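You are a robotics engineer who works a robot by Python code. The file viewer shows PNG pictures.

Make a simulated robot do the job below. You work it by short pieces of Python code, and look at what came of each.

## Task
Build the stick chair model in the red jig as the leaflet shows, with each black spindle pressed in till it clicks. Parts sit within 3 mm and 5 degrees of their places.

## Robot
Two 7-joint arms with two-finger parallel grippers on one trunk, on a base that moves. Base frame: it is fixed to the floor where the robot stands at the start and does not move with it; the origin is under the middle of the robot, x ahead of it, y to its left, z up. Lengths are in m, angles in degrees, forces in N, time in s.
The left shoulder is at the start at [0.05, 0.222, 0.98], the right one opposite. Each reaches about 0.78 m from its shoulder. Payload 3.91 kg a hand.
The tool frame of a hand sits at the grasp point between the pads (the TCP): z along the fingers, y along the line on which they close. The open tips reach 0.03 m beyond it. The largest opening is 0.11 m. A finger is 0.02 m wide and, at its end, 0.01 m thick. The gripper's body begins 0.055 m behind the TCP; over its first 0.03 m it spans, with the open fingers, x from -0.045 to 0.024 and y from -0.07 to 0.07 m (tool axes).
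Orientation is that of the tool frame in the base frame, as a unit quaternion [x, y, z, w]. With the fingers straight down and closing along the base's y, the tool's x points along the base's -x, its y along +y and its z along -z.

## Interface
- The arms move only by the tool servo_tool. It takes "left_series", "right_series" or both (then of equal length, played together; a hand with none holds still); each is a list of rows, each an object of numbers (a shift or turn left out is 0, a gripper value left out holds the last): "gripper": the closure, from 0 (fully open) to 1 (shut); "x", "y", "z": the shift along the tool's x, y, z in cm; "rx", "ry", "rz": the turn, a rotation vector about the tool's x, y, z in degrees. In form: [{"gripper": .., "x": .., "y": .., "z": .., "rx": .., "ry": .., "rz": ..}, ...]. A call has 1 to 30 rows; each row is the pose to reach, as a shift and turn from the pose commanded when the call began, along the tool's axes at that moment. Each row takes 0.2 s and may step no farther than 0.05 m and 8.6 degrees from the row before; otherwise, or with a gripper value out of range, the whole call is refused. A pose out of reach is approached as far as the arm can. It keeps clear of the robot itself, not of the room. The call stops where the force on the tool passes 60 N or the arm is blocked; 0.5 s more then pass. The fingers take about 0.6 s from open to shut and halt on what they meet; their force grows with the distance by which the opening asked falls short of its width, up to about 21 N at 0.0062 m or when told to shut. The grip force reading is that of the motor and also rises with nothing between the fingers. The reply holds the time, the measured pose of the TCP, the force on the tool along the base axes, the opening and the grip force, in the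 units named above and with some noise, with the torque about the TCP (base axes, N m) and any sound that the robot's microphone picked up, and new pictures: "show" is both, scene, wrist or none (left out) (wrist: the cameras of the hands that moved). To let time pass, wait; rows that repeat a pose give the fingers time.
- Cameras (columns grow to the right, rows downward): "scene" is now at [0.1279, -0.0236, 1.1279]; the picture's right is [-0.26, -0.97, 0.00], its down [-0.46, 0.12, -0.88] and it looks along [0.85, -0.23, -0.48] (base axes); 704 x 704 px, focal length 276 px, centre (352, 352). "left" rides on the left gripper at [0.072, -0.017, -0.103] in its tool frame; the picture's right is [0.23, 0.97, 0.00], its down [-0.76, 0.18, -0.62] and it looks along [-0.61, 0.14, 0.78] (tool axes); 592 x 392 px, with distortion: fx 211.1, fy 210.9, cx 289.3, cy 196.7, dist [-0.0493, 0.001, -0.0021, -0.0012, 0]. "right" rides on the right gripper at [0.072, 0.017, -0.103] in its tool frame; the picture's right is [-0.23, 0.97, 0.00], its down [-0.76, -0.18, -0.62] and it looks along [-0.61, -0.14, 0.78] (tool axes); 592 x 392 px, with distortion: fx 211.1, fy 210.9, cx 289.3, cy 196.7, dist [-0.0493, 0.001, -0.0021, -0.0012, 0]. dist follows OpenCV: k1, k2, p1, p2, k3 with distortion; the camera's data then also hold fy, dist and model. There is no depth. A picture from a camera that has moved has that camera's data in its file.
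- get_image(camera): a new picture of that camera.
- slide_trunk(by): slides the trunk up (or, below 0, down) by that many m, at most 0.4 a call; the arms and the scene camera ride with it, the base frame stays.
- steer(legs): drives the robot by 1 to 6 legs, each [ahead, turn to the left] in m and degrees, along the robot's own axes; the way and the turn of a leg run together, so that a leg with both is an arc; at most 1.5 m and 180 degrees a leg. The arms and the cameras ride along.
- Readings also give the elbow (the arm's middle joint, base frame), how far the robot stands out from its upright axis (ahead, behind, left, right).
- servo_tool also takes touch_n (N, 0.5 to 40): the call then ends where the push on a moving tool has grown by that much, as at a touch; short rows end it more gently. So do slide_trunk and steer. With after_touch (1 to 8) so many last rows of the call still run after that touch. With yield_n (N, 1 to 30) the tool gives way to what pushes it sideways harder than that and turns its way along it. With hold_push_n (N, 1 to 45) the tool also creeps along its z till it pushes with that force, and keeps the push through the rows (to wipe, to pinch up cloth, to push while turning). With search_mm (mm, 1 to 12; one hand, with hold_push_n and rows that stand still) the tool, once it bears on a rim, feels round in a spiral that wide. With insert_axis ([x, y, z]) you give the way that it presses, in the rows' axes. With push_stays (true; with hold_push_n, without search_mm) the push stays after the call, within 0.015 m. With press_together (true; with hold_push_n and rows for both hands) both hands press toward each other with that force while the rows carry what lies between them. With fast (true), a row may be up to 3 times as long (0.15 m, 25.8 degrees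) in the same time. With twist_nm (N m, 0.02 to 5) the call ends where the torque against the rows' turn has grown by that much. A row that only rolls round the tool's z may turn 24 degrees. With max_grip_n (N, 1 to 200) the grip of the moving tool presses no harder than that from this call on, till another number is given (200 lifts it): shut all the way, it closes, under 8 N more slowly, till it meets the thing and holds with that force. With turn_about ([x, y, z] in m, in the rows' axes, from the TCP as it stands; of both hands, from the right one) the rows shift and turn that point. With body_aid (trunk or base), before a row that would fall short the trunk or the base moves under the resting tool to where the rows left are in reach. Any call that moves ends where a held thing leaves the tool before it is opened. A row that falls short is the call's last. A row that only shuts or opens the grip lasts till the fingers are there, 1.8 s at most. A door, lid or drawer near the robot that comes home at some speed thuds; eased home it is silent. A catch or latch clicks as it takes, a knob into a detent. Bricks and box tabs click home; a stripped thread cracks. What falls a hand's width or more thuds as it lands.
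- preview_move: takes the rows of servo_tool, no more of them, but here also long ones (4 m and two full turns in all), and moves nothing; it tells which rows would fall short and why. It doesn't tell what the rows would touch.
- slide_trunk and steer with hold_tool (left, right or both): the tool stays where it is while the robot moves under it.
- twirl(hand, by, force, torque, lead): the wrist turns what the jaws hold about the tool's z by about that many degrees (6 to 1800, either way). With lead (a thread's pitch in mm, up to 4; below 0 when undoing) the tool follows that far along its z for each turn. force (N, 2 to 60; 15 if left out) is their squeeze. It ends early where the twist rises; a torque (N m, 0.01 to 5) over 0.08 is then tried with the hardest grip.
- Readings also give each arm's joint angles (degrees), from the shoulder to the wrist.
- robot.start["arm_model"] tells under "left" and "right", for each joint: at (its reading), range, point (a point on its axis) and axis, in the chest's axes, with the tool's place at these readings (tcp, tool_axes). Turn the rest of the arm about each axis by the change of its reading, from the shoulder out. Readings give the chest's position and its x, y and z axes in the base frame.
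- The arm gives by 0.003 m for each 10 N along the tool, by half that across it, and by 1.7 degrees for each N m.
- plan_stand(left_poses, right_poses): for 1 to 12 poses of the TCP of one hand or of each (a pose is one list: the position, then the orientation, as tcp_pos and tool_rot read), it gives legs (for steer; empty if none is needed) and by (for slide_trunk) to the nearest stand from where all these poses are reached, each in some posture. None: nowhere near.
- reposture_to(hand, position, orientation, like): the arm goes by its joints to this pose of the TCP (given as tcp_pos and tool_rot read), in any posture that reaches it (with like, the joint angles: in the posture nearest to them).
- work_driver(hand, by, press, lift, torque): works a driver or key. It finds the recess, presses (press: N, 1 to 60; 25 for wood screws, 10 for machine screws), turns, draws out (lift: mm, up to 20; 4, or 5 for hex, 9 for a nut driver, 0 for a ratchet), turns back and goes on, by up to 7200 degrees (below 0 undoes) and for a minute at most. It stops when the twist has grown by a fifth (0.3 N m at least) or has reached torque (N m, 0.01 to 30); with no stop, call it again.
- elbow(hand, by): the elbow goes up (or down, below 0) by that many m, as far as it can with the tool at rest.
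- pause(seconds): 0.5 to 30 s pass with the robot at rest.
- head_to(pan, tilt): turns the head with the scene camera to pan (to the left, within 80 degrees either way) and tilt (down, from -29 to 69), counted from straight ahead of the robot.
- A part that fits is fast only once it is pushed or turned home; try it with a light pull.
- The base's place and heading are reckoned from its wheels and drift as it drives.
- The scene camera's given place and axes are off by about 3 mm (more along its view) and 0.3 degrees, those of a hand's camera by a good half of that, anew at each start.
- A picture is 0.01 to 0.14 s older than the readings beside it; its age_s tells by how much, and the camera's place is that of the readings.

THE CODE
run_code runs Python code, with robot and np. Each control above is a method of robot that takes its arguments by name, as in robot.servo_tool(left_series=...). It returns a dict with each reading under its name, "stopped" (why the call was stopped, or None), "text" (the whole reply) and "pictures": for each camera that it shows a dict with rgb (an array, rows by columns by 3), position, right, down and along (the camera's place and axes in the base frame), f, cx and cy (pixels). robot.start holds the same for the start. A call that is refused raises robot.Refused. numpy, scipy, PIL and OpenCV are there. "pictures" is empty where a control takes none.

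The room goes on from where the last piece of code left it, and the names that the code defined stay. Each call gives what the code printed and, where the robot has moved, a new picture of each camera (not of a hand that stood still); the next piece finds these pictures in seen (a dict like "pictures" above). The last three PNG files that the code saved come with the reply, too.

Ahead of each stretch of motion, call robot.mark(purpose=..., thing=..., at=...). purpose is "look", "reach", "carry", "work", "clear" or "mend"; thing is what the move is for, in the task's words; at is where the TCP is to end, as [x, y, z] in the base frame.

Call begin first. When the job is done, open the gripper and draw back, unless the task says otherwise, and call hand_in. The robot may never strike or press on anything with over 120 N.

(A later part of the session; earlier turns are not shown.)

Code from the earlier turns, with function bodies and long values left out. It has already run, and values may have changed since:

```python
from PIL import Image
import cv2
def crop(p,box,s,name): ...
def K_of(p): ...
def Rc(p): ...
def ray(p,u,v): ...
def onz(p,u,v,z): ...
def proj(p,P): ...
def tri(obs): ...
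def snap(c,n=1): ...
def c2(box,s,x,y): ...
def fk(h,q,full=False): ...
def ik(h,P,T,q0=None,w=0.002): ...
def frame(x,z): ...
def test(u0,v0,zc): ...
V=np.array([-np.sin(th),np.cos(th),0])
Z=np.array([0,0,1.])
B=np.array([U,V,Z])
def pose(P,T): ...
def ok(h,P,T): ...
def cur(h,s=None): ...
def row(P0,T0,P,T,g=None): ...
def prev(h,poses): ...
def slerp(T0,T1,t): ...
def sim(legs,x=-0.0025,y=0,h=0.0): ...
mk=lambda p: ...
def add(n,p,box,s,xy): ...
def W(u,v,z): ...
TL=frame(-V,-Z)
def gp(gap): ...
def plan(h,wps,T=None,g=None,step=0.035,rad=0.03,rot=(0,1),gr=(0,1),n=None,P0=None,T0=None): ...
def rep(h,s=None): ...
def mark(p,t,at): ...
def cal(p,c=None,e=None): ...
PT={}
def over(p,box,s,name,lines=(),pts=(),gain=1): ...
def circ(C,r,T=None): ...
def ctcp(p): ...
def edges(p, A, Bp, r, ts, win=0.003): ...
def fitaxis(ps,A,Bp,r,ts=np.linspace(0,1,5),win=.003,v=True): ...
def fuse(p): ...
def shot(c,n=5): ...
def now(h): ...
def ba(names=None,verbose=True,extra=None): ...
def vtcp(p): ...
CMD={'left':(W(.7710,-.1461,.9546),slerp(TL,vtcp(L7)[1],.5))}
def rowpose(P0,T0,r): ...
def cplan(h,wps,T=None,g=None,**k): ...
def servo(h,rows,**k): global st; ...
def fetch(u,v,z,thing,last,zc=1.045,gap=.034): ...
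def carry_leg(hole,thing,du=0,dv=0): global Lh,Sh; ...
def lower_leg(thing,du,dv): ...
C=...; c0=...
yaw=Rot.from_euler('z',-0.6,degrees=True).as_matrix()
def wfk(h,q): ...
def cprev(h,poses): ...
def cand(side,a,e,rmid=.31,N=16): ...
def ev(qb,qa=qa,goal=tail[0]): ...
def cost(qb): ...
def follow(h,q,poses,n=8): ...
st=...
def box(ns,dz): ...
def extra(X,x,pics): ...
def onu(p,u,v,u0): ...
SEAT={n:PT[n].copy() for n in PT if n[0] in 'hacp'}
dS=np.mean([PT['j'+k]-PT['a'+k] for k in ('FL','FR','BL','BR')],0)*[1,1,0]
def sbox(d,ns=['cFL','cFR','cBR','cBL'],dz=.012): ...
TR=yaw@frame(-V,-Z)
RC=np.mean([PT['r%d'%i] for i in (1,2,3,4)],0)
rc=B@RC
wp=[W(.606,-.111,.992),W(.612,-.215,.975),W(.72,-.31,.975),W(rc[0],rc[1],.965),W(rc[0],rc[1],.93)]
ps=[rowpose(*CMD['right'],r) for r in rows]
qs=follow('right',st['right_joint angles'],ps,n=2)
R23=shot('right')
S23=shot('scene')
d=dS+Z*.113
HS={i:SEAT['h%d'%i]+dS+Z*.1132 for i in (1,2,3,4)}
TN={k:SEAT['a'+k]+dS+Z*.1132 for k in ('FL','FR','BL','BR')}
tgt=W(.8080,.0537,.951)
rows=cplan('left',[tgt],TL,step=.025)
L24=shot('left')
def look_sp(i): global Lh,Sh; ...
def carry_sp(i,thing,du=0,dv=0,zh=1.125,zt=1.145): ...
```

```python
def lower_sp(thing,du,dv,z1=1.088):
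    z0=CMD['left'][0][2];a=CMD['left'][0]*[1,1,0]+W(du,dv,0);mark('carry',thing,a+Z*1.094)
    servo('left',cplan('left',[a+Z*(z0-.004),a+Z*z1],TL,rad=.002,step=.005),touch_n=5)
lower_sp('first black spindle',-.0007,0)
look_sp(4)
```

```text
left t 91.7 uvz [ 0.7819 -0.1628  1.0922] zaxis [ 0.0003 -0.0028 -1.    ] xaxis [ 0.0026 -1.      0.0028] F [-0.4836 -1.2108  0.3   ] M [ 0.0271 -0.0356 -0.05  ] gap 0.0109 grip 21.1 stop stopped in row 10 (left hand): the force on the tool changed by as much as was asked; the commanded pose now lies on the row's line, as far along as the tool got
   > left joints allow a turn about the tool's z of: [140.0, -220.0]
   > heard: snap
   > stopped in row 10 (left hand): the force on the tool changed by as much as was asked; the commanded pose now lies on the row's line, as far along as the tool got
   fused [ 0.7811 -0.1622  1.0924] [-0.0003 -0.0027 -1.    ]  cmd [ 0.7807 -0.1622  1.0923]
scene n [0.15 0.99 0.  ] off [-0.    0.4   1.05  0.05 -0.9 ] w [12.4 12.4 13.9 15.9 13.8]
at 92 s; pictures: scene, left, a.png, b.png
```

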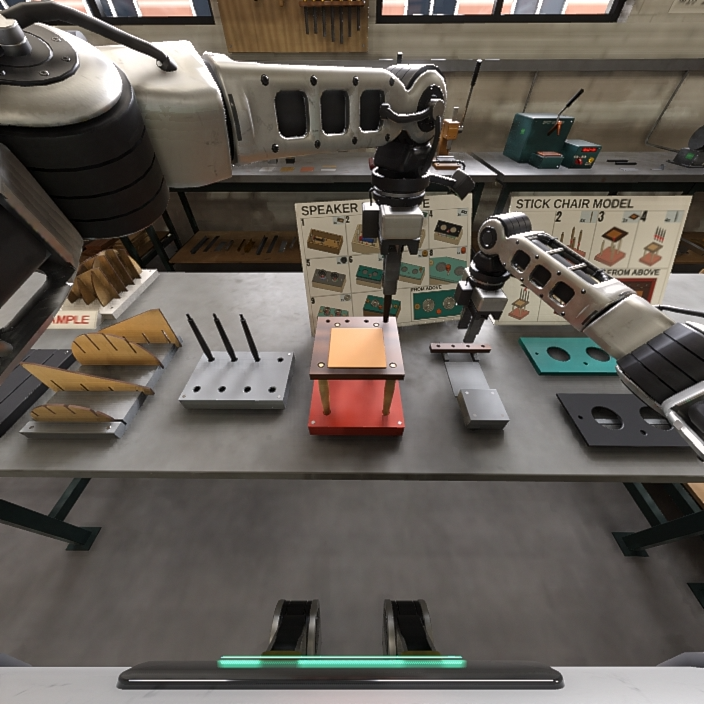

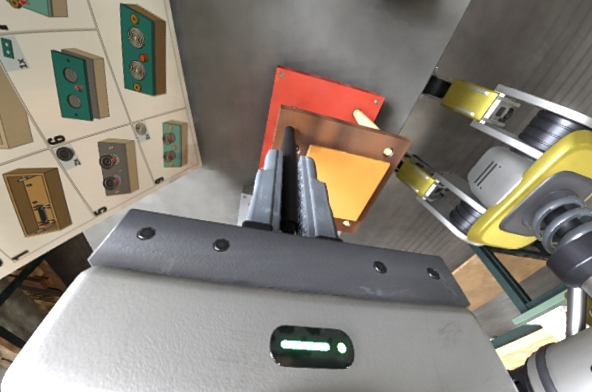

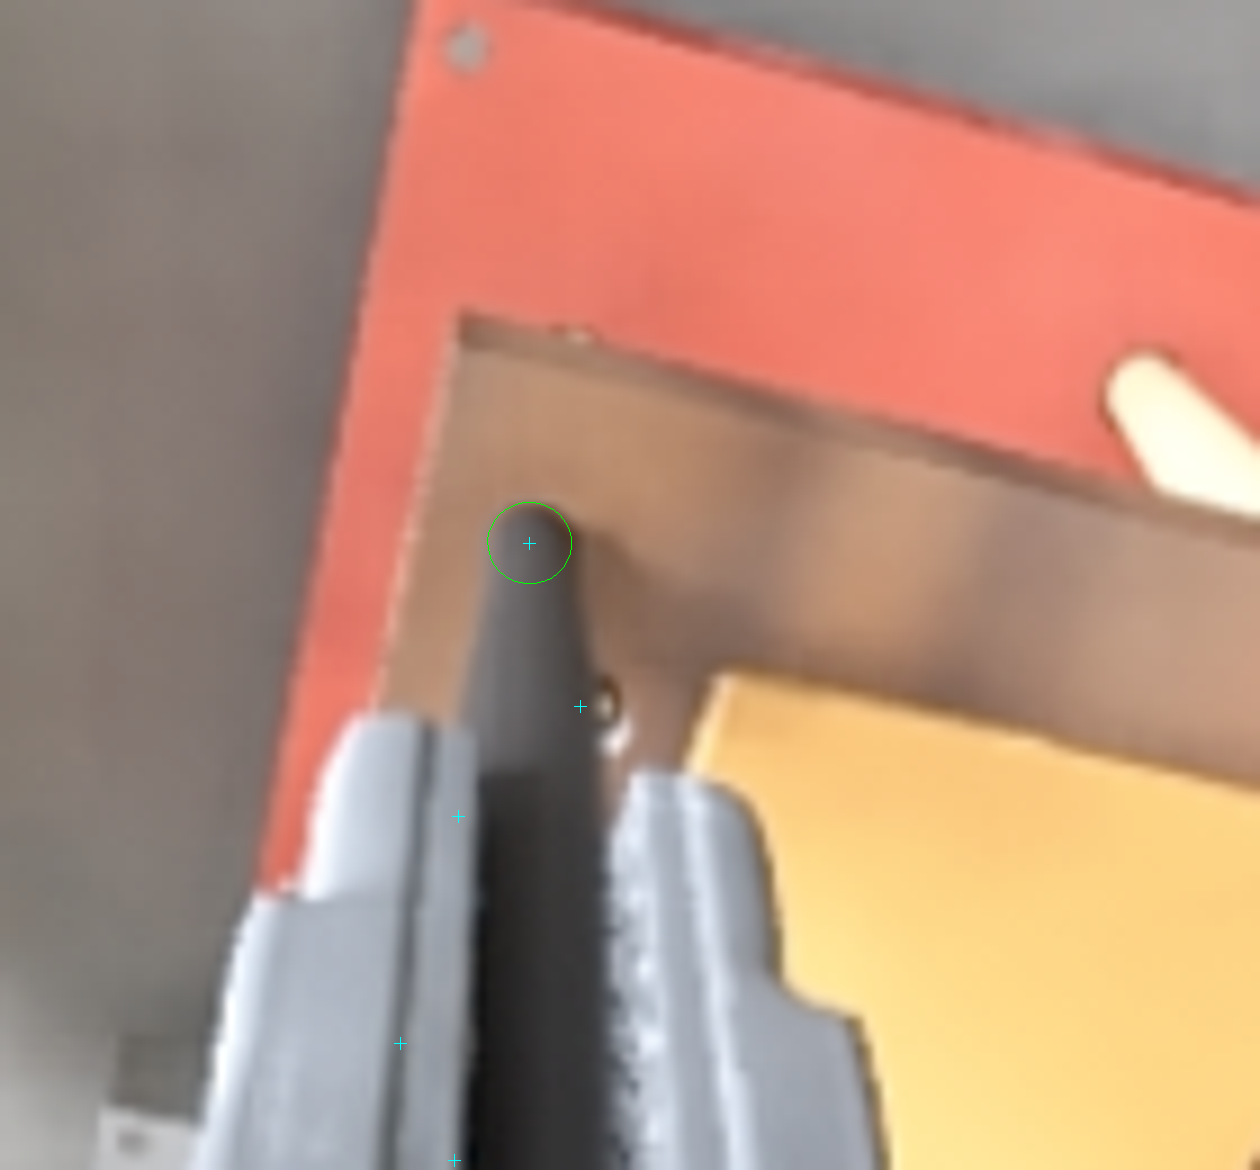

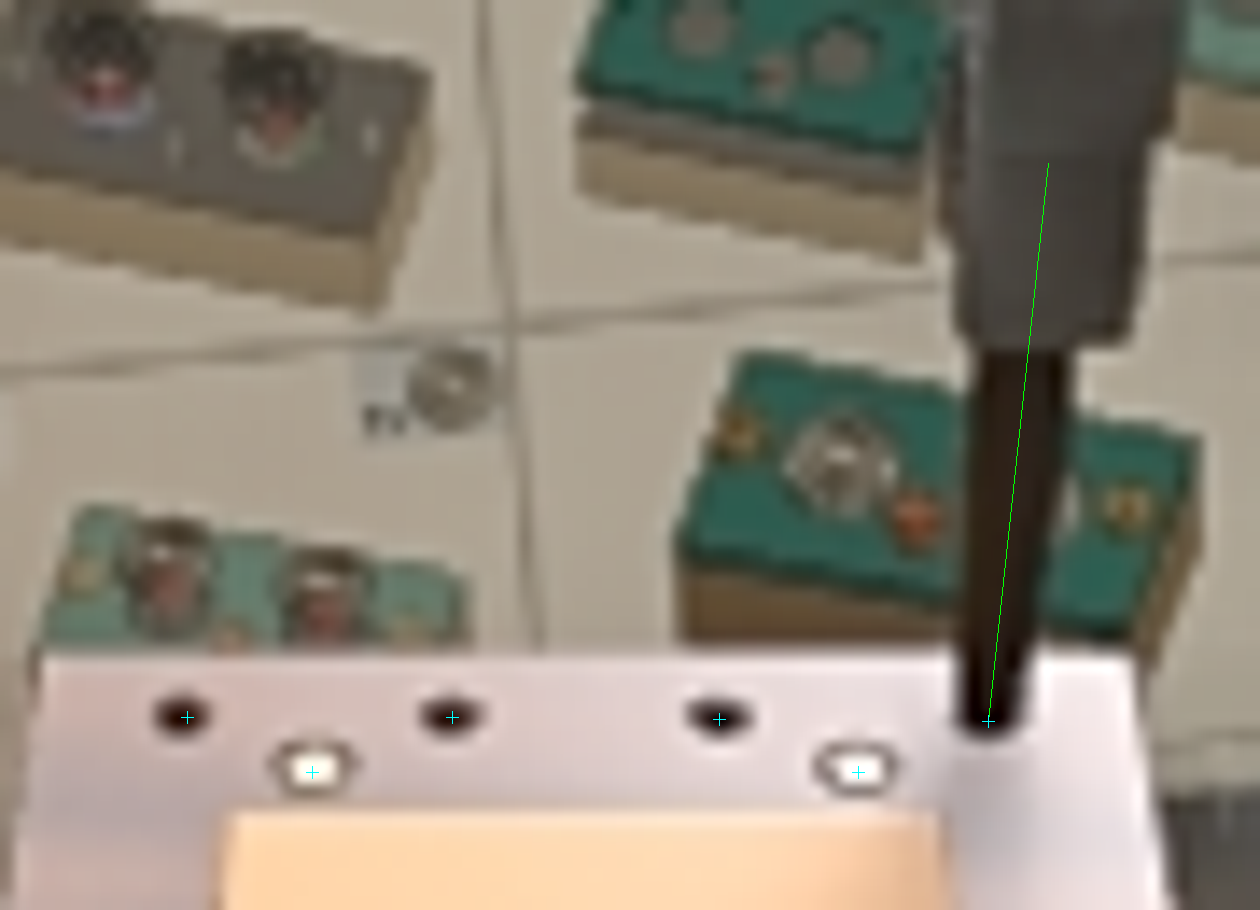

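```python
def shift(pa,pb,box):
    a,b=[cv2.cvtColor(p['rgb'],cv2.COLOR_RGB2GRAY).astype(np.float32) for p in (pa,pb)]
    x0,y0,x1,y1=box;M=np.array([[1,0,x0],[0,1,y0]],np.float32)
    try: cc,M=cv2.findTransformECC(a[y0:y1,x0:x1].copy(),b,M,cv2.MOTION_TRANSLATION,(3,100,1e-6),None,1)
    except Exception as e: return None
    return (M[:,2]-[x0,y0]).round(2),round(cc,3)
def pull(thing,i):
    global Lp,Sp,La,Sa
    La=shot('left',8);Sa=shot('scene',8)
    mark('work',thing,CMD['left'][0]+Z*.0025)
    servo('left',[{'z':-.125},{'z':-.25},{'z':-.25}],touch_n=4)
    Lp=shot('left',8);Sp=shot('scene',8)
    x=int(proj(cal(Sa),HS[i])[0,0])
    print('scene: hand',shift(Sa,Sp,(x-8,285,x+18,300)),'seat back R',shift(Sa,Sp,(391,312,404,326)),'seat back L',shift(Sa,Sp,(311,312,324,326)),'jig',shift(Sa,Sp,(385,415,410,440)))
    ims=[over(p,(305,280,415,390),6,'t.png',gain=1.3) for p in (Sa,Sp)]+[over(p,(250,50,415,215),4,'t.png',gain=1.3) for p in (La,Lp)]
    im=Image.new('RGB',(1320,1320))
    for k,m in enumerate(ims):im.paste(m,(660*(k%2),660*(k//2)))
    im.save('t.png')
pull('first black spindle',4)
```

```text
left t 92.7 uvz [ 0.7817 -0.1626  1.092 ] zaxis [ 0.0018 -0.0041 -1.    ] xaxis [ 0.0026 -1.      0.0041] F [ 0.4673 -0.3188 -1.3   ] M [-0.0521 -0.1014 -0.01  ] gap 0.0109 grip 21.1 stop None
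   > left joints allow a turn about the tool's z of: [140.0, -220.0]
   fused [ 0.7816 -0.1619  1.0922] [ 0.     -0.0042 -1.    ]  cmd [ 0.7807 -0.1622  1.0948]
scene: hand (array([ 0.09, -0.24]), 0.993) seat back R (array([ 0.16, -0.62]), 0.993) seat back L (array([ 0.1 , -0.34]), 0.984) jig (array([-0.02,  0.05]), 0.998)
at 93 s; pictures: scene, t.png
```

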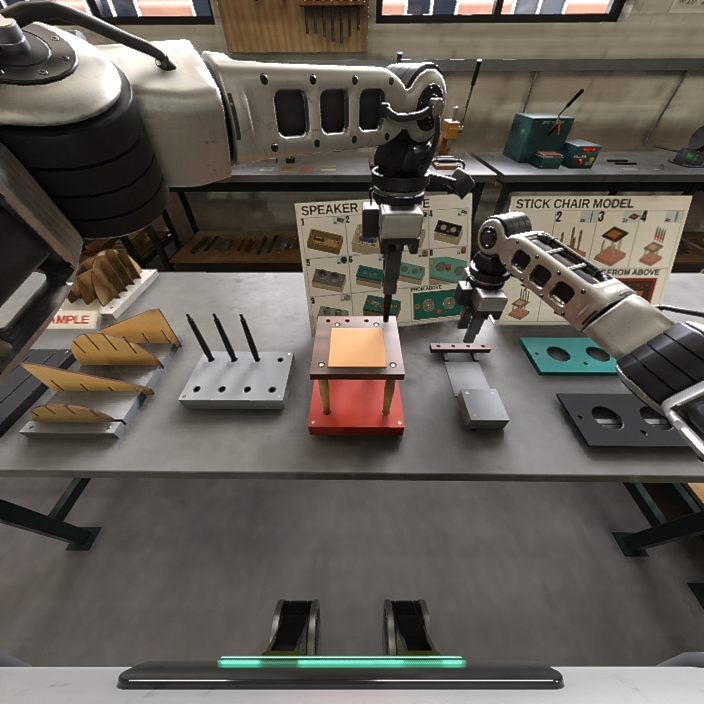

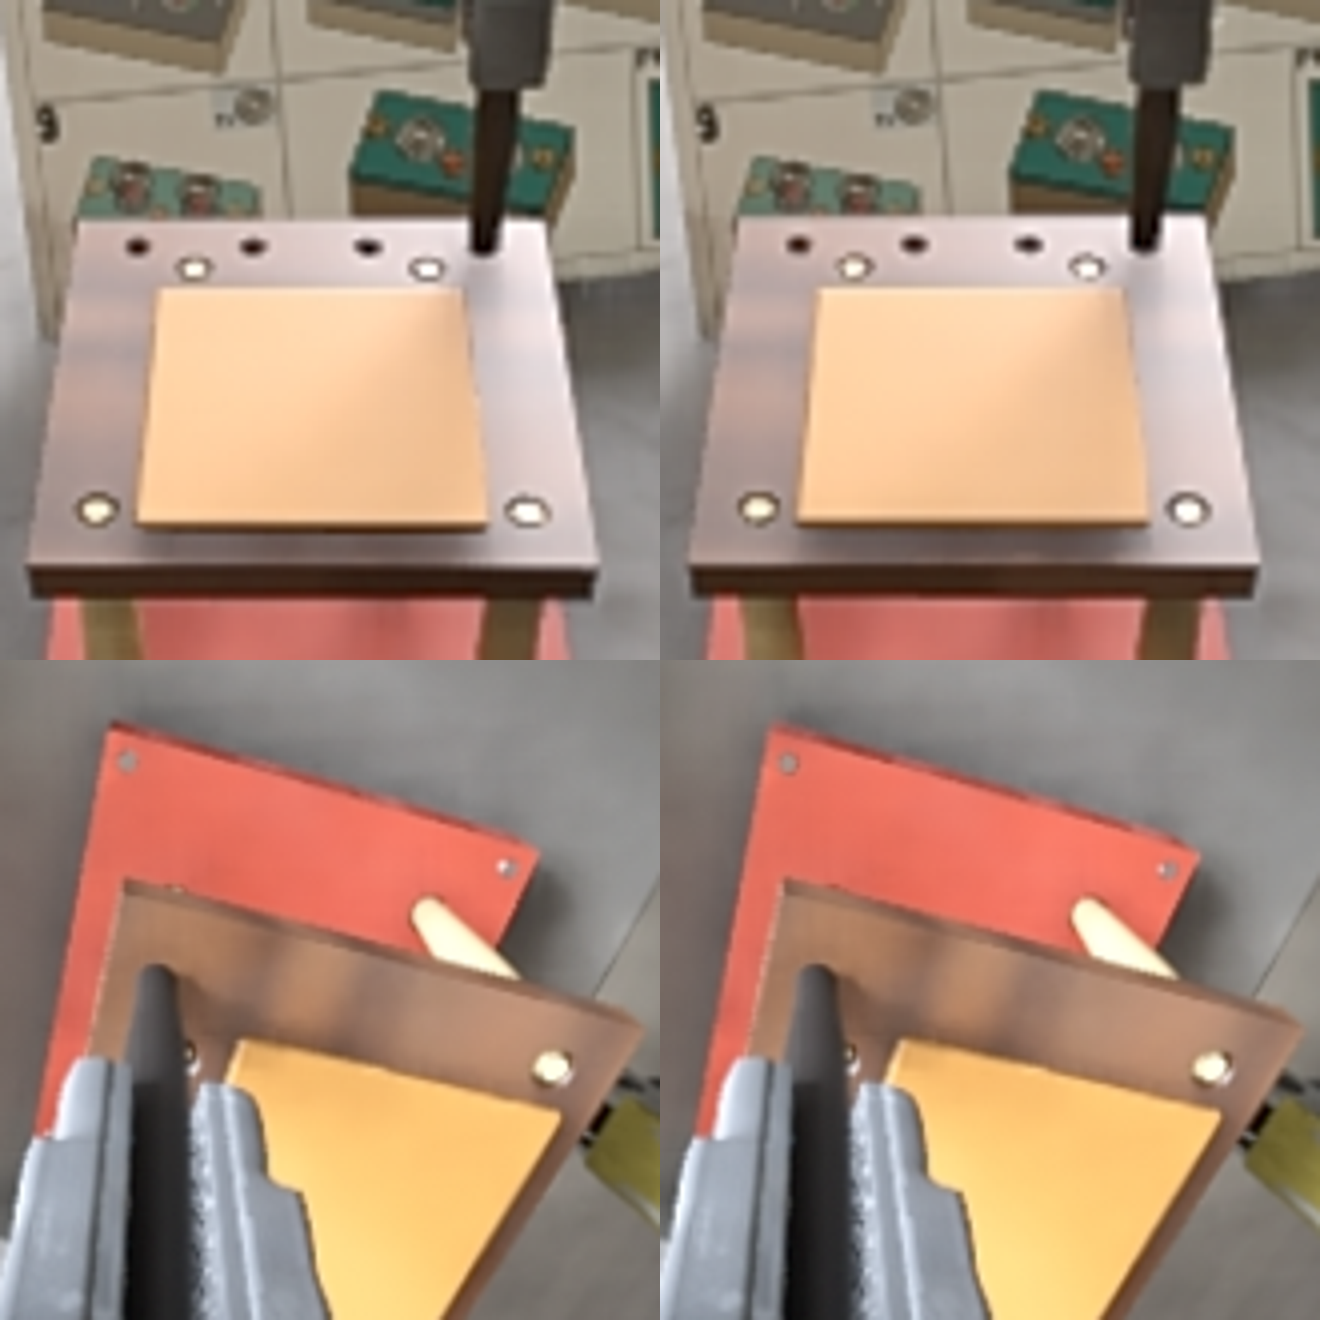

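```python
CMD['left']=(CMD['left'][0]-Z*.002,CMD['left'][1])
def release_sp(last,dz=.12):
    mark('clear',last,CMD['left'][0]-Z*dz/100)
    servo('left',[{'z':dz},{'z':dz,'gripper':gp(.03)}])
def fetch_sp(u,v,thing):
    P=CMD['left'][0];p=B@P;tgt=W(u,v,.951);mark('reach',thing,tgt)
    rows=cplan('left',[P+Z*.05,W(p[0]+.003,p[1]+.06,1.145),W(u,v,1.065),tgt],TL,rad=[.025,.03,.03],step=.03)
    rows.append(dict(rows[-1],gripper=1.0));servo('left',rows)
    p=shot('left');over(p,(190,20,430,260),4,'c.png',pts=[PT[n] for n in PT if n[0] in 'ls' or n[:2]=='rk'],gain=1.5)
    return .008<st['left_finger_gap']<.013
release_sp('first black spindle')
if fetch_sp(.8083,.1038,'second black spindle'): carry_sp(3,'second black spindle',du=-.0005,zh=1.115,zt=1.135)
```

```text
left t 93.3 uvz [ 0.7813 -0.1636  1.0925] zaxis [ 0.0034 -0.0054 -1.    ] xaxis [ 0.0026 -1.      0.0054] F [-0.4859  0.417   0.1   ] M [ 0.0215 -0.0061  0.    ] gap 0.03 grip 0.1 stop None
   > left joints allow a turn about the tool's z of: [140.0, -220.0]
   fused [ 0.7808 -0.1628  1.0927] [ 0.0016 -0.0045 -1.    ]  cmd [ 0.7807 -0.1622  1.0916]
left t 98.0 uvz [0.8089 0.1036 0.95  ] zaxis [ 0.0003 -0.0028 -1.    ] xaxis [ 0.0026 -1.      0.0028] F [-0.2445 -0.8604  0.7   ] M [ 0.008   0.0117 -0.01  ] gap 0.011 grip 20.9 stop None
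   > left joints allow a turn about the tool's z of: [120.0, -230.0]
   fused [0.8079 0.104  0.9505] [-0.0017 -0.0039 -1.    ]  cmd [0.8083 0.1038 0.951 ]
left t 101.9 uvz [ 0.7811 -0.1303  1.1157] zaxis [ 0.0003 -0.0028 -1.    ] xaxis [ 0.0026 -1.      0.0028] F [ 0.5284 -0.1037  0.    ] M [-0.008  -0.0117  0.01  ] gap 0.011 grip 21.1 stop None
   > left joints allow a turn about the tool's z of: [140.0, -220.0]
   fused [ 0.7814 -0.1303  1.1158] [-0.0003 -0.0039 -1.    ]  cmd [ 0.7815 -0.1281  1.115 ]
scene n [0.06 1.   0.  ] off [-1.75 -1.8  -1.7  -1.8  -1.65] w [10.5 11.2 12.  12.2 12.1]
at 102 s; pictures: scene, left, c.png, a.png, b.png
```

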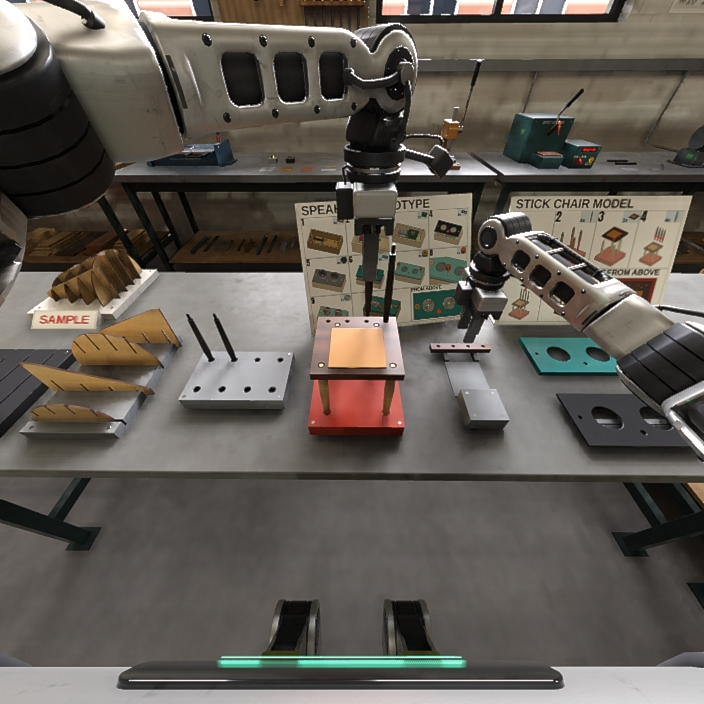

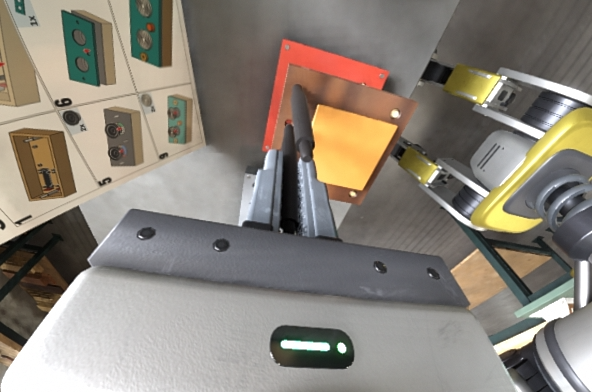

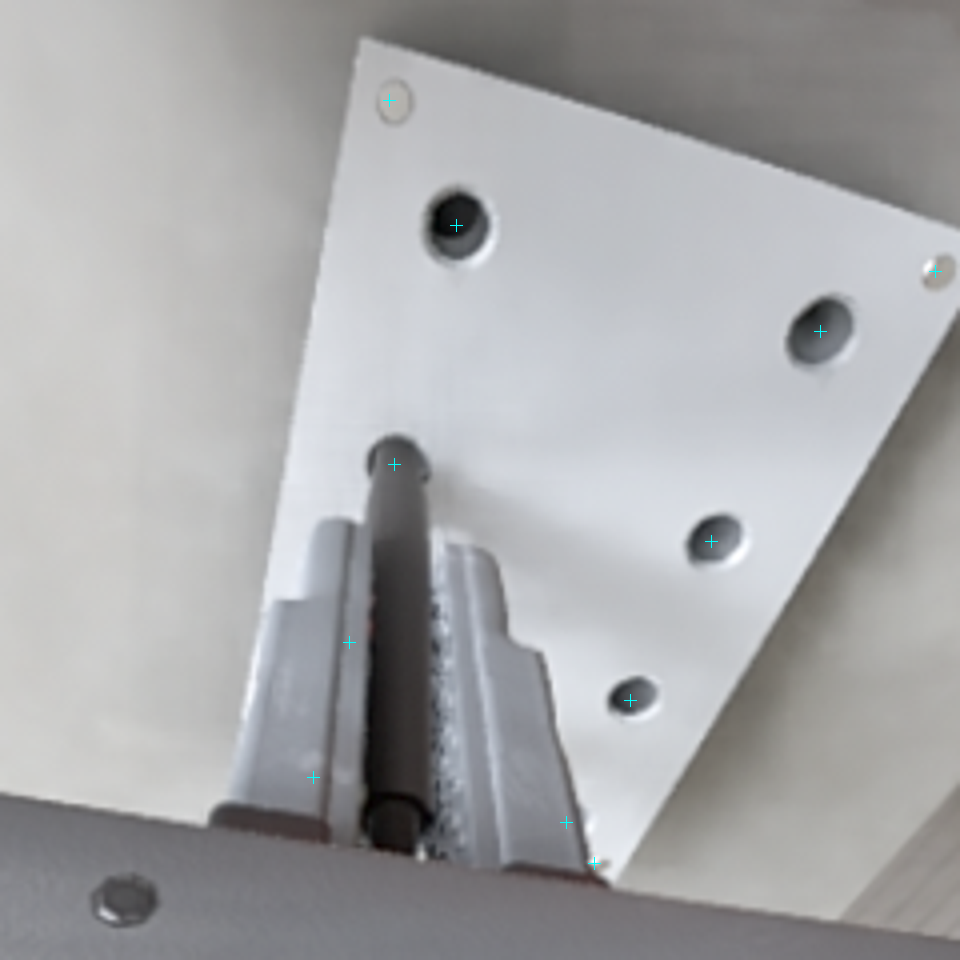

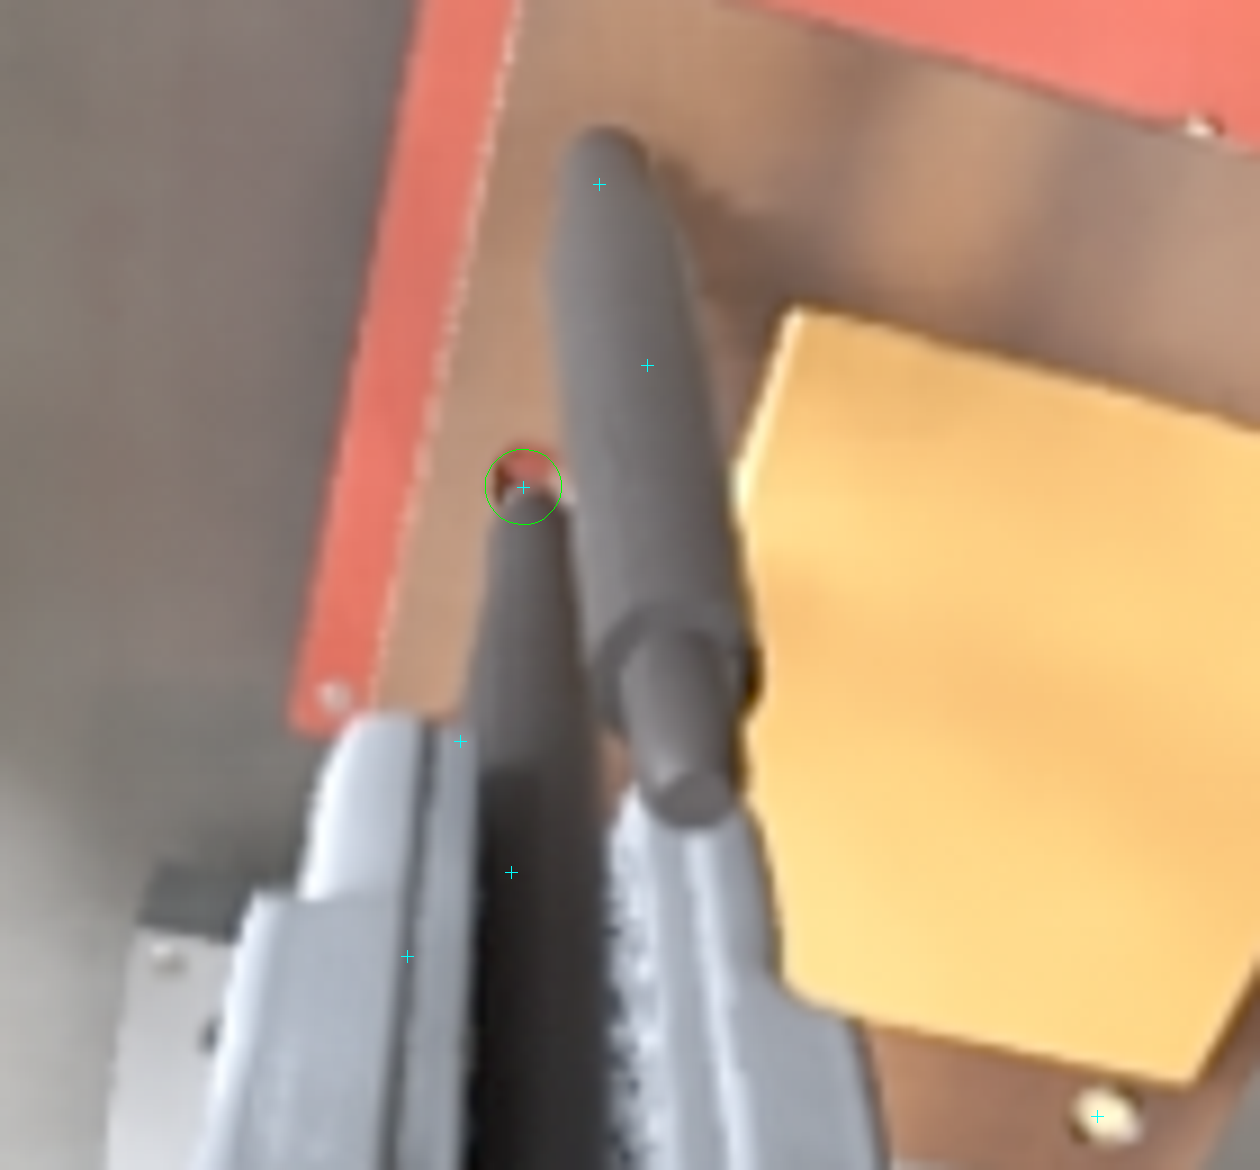

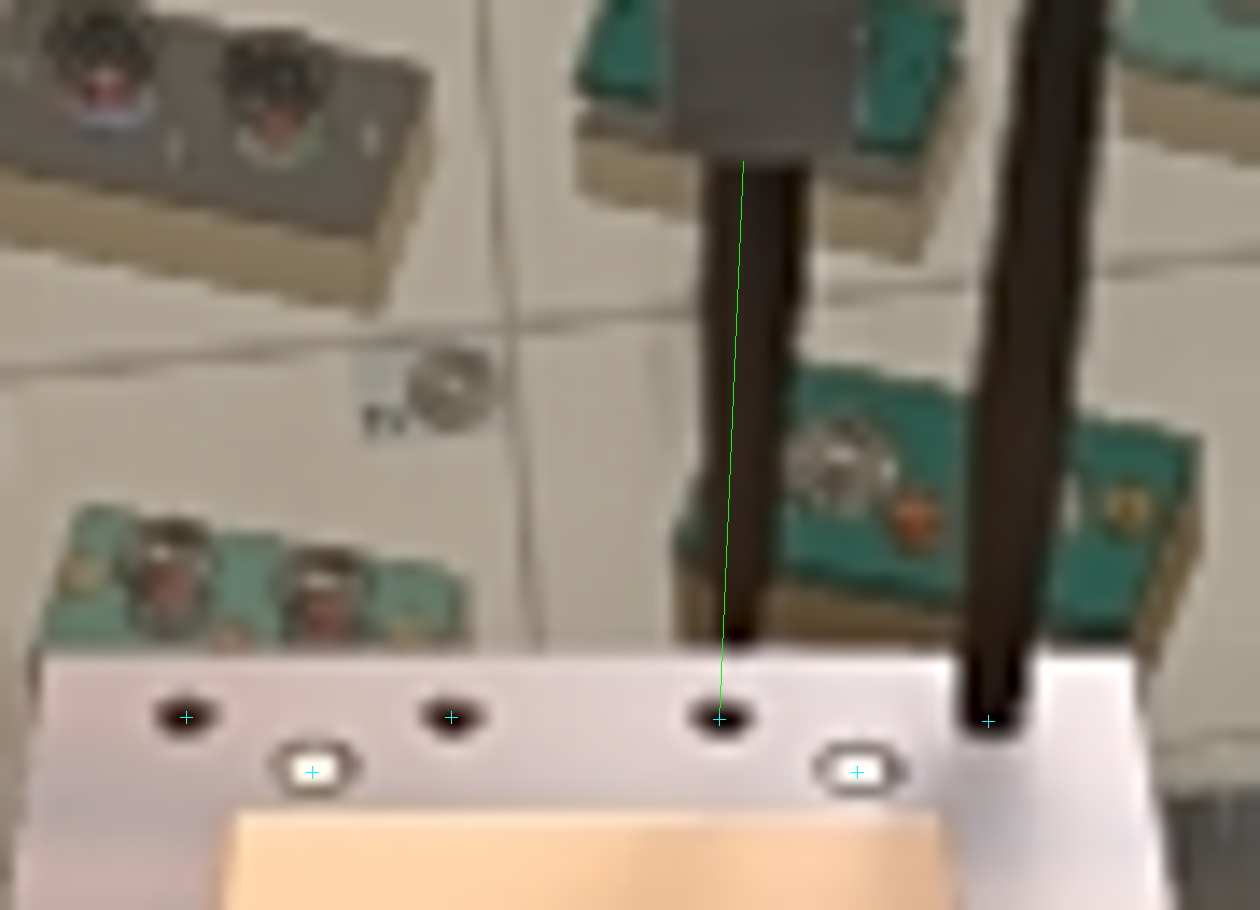

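```python
L25=Lh
lower_sp('second black spindle',0.0,.0014)
look_sp(3)
if 'snap' in st['text']: pull('second black spindle',3)
```

```text
left t 104.1 uvz [ 0.7832 -0.1263  1.0939] zaxis [ 0.0031 -0.0025 -1.    ] xaxis [ 0.0013 -1.      0.0026] F [-0.3373 -0.3691  1.1   ] M [-0.0085 -0.0627  0.02  ] gap 0.0109 grip 21.4 stop stopped in row 8 (left hand): the force on the tool changed by as much as was asked; the commanded pose now lies on the row's line, as far along as the tool got
   > left joints allow a turn about the tool's z of: [140.0, -220.0]
   > heard: snap
   > stopped in row 8 (left hand): the force on the tool changed by as much as was asked; the commanded pose now lies on the row's line, as far along as the tool got
   fused [ 0.7829 -0.1255  1.0936] [ 0.0012 -0.0038 -1.    ]  cmd [ 0.7815 -0.1267  1.0935]
scene n [0.06 1.   0.  ] off [ 2.    2.1   0.05 -2.85  0.1 ] w [12.  11.8 15.9 10.1 15.8]
left t 105.0 uvz [ 0.7831 -0.1251  1.0951] zaxis [ 0.0046 -0.0038 -1.    ] xaxis [ 0.0013 -1.      0.0038] F [-0.8418  0.1463 -2.1   ] M [-0.06   -0.1131  0.    ] gap 0.0109 grip 20.9 stop None
   > left joints allow a turn about the tool's z of: [140.0, -220.0]
   fused [ 0.7826 -0.1252  1.0948] [ 0.0028 -0.0041 -1.    ]  cmd [ 0.7815 -0.1267  1.096 ]
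scene: hand (array([-0.02, -0.26]), 0.985) seat back R (array([ 0.22, -0.86]), 0.988) seat back L (array([ 0.01, -0.54]), 0.989) jig (array([-0.01,  0.05]), 0.997)
at 105 s; pictures: scene, left, a.png, b.png, t.png
```

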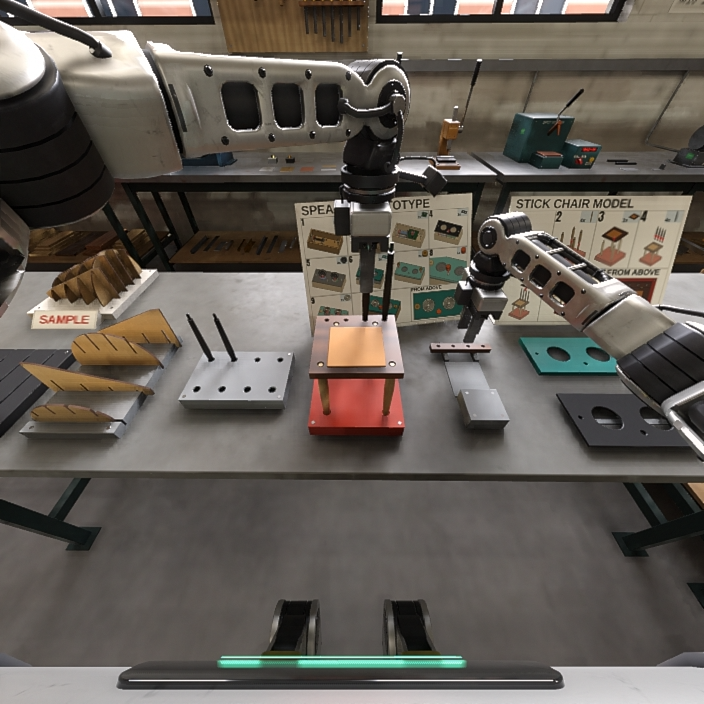

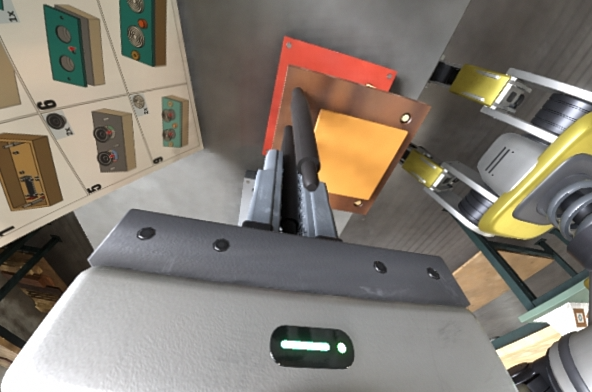

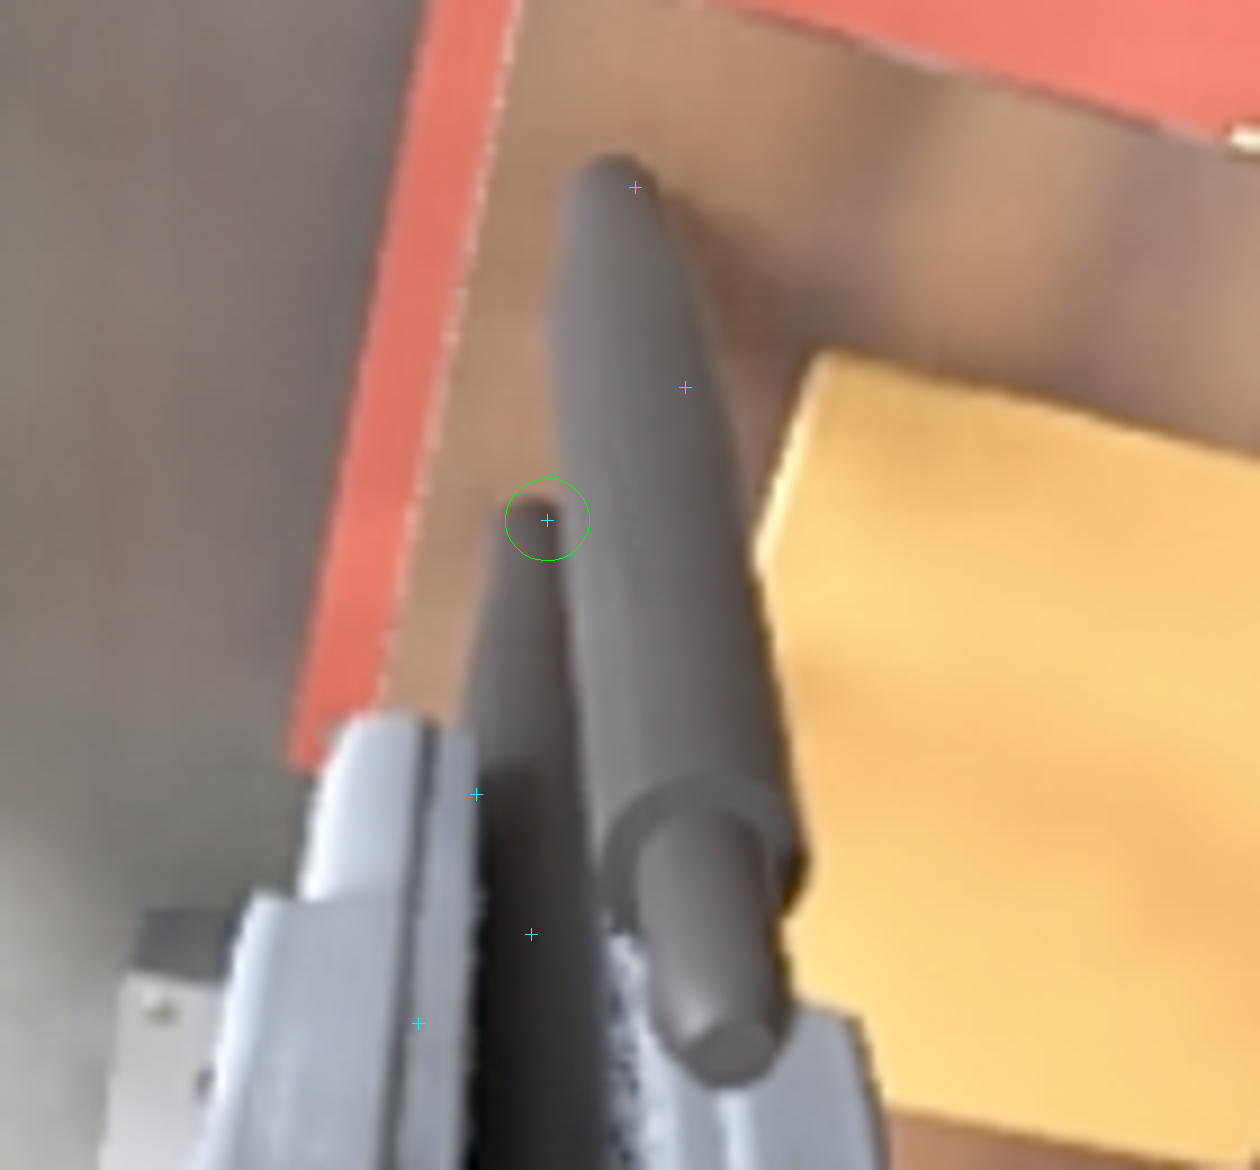

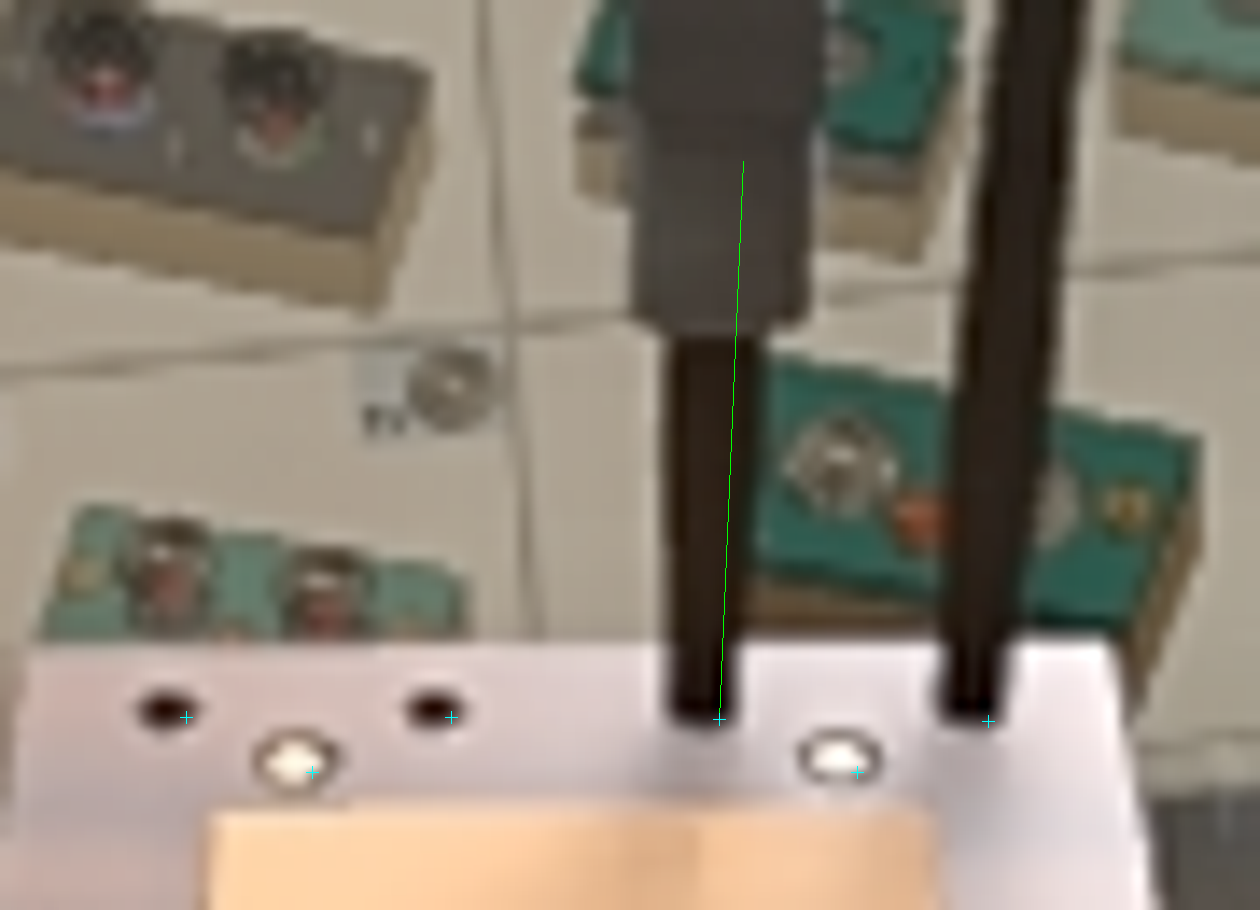

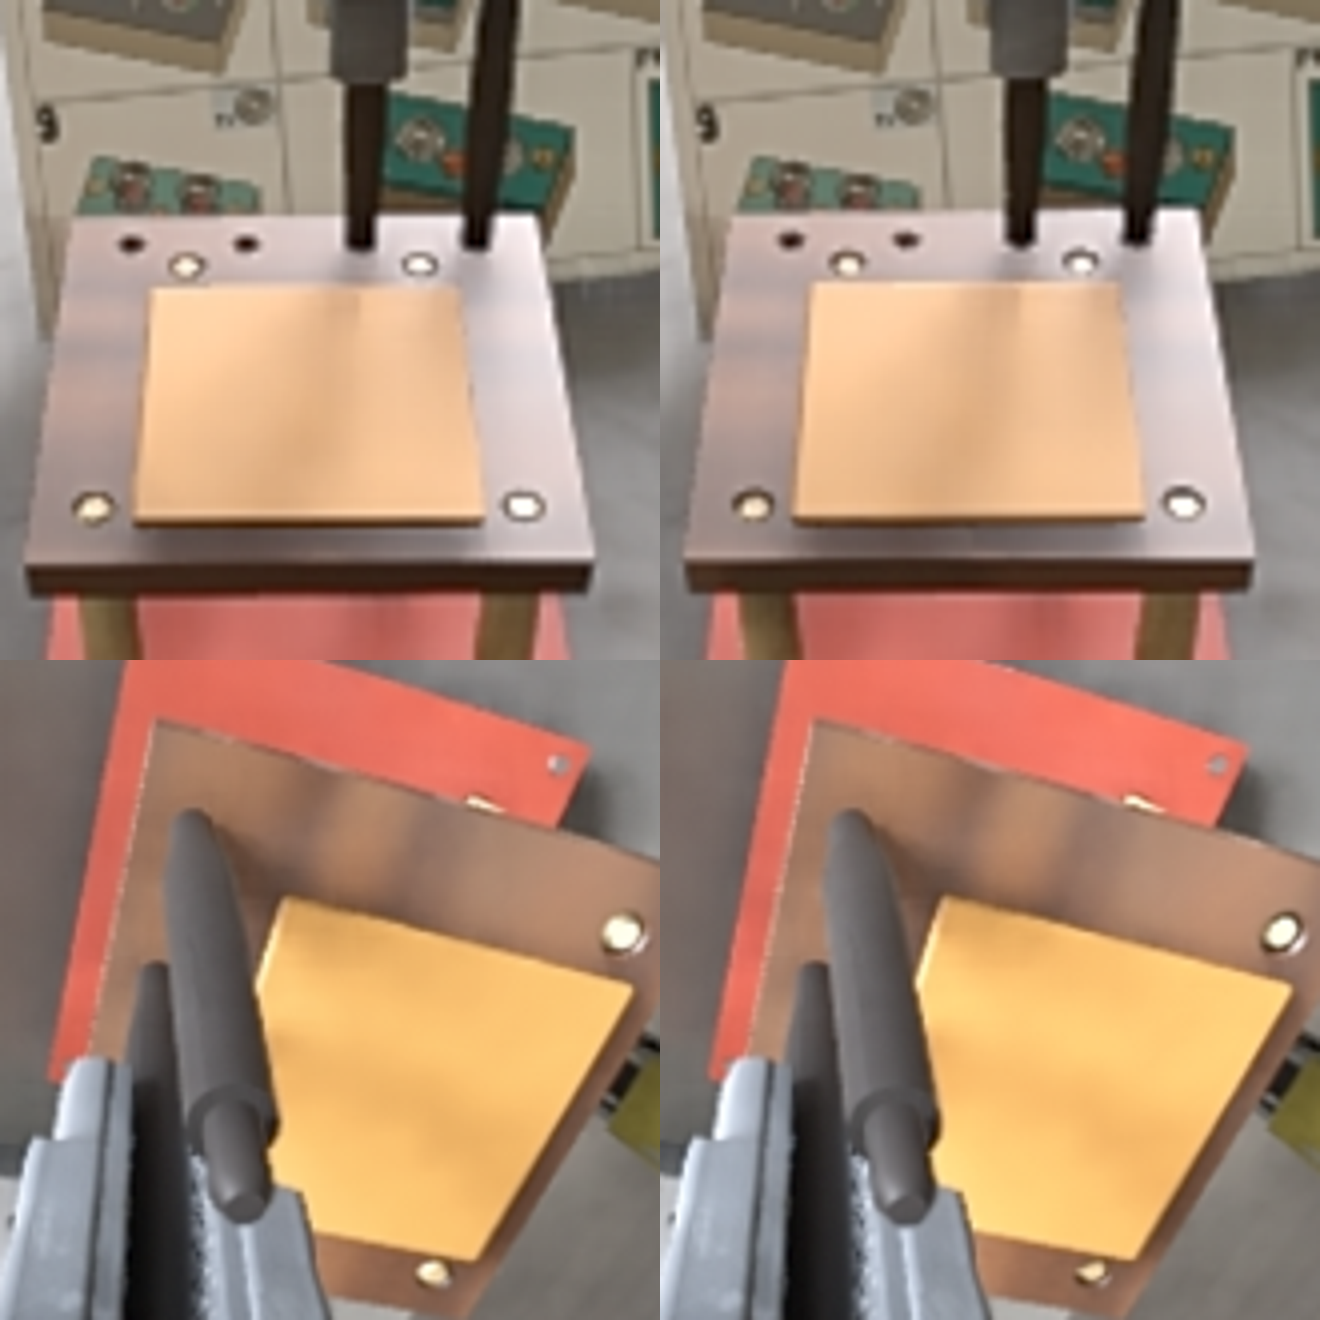

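```python
def seat_off(S):
    j=shift(S23,S,(305,412,410,440))[0]
    o={n:shift(S23,S,b) for n,b in [('BL',(311,312,324,330)),('BR',(393,312,404,330)),('FL',(305,358,335,384)),('FR',(380,358,410,384))]}
    print({n:None if x is None else (x[0]-j).round(2) for n,x in o.items()},'px; right is -v (1.6 mm/px), up is +u (2.5 mm/px) or +z')
tgt=CMD['left'][0]+W(-.001,-.0023,-.003);mark('work','second black spindle',tgt)
servo('left',cplan('left',[tgt],TL,n=3))
Sx=shot('scene',8);seat_off(Sx)
over(Sx,(300,235,420,390),8,'b.png',pts=list(HS.values())+list(TN.values()),gain=1.3)
```

```text
left t 105.7 uvz [ 0.781  -0.1282  1.0938] zaxis [ 0.0015 -0.0013 -1.    ] xaxis [ 0.0013 -1.      0.0013] F [0.6136 0.523  0.1   ] M [ 0.059   0.0111 -0.01  ] gap 0.0109 grip 20.9 stop None
   > left joints allow a turn about the tool's z of: [140.0, -220.0]
   fused [ 0.7807 -0.1281  1.0936] [-0.     -0.0023 -1.    ]  cmd [ 0.7805 -0.129   1.093 ]
{'BL': array([-0.02,  0.12]), 'BR': array([0.02, 0.01]), 'FL': array([0.52, 0.53]), 'FR': array([ 0.71, -0.2 ])} px; right is -v (1.6 mm/px), up is +u (2.5 mm/px) or +z
at 106 s; pictures: scene, b.png
```

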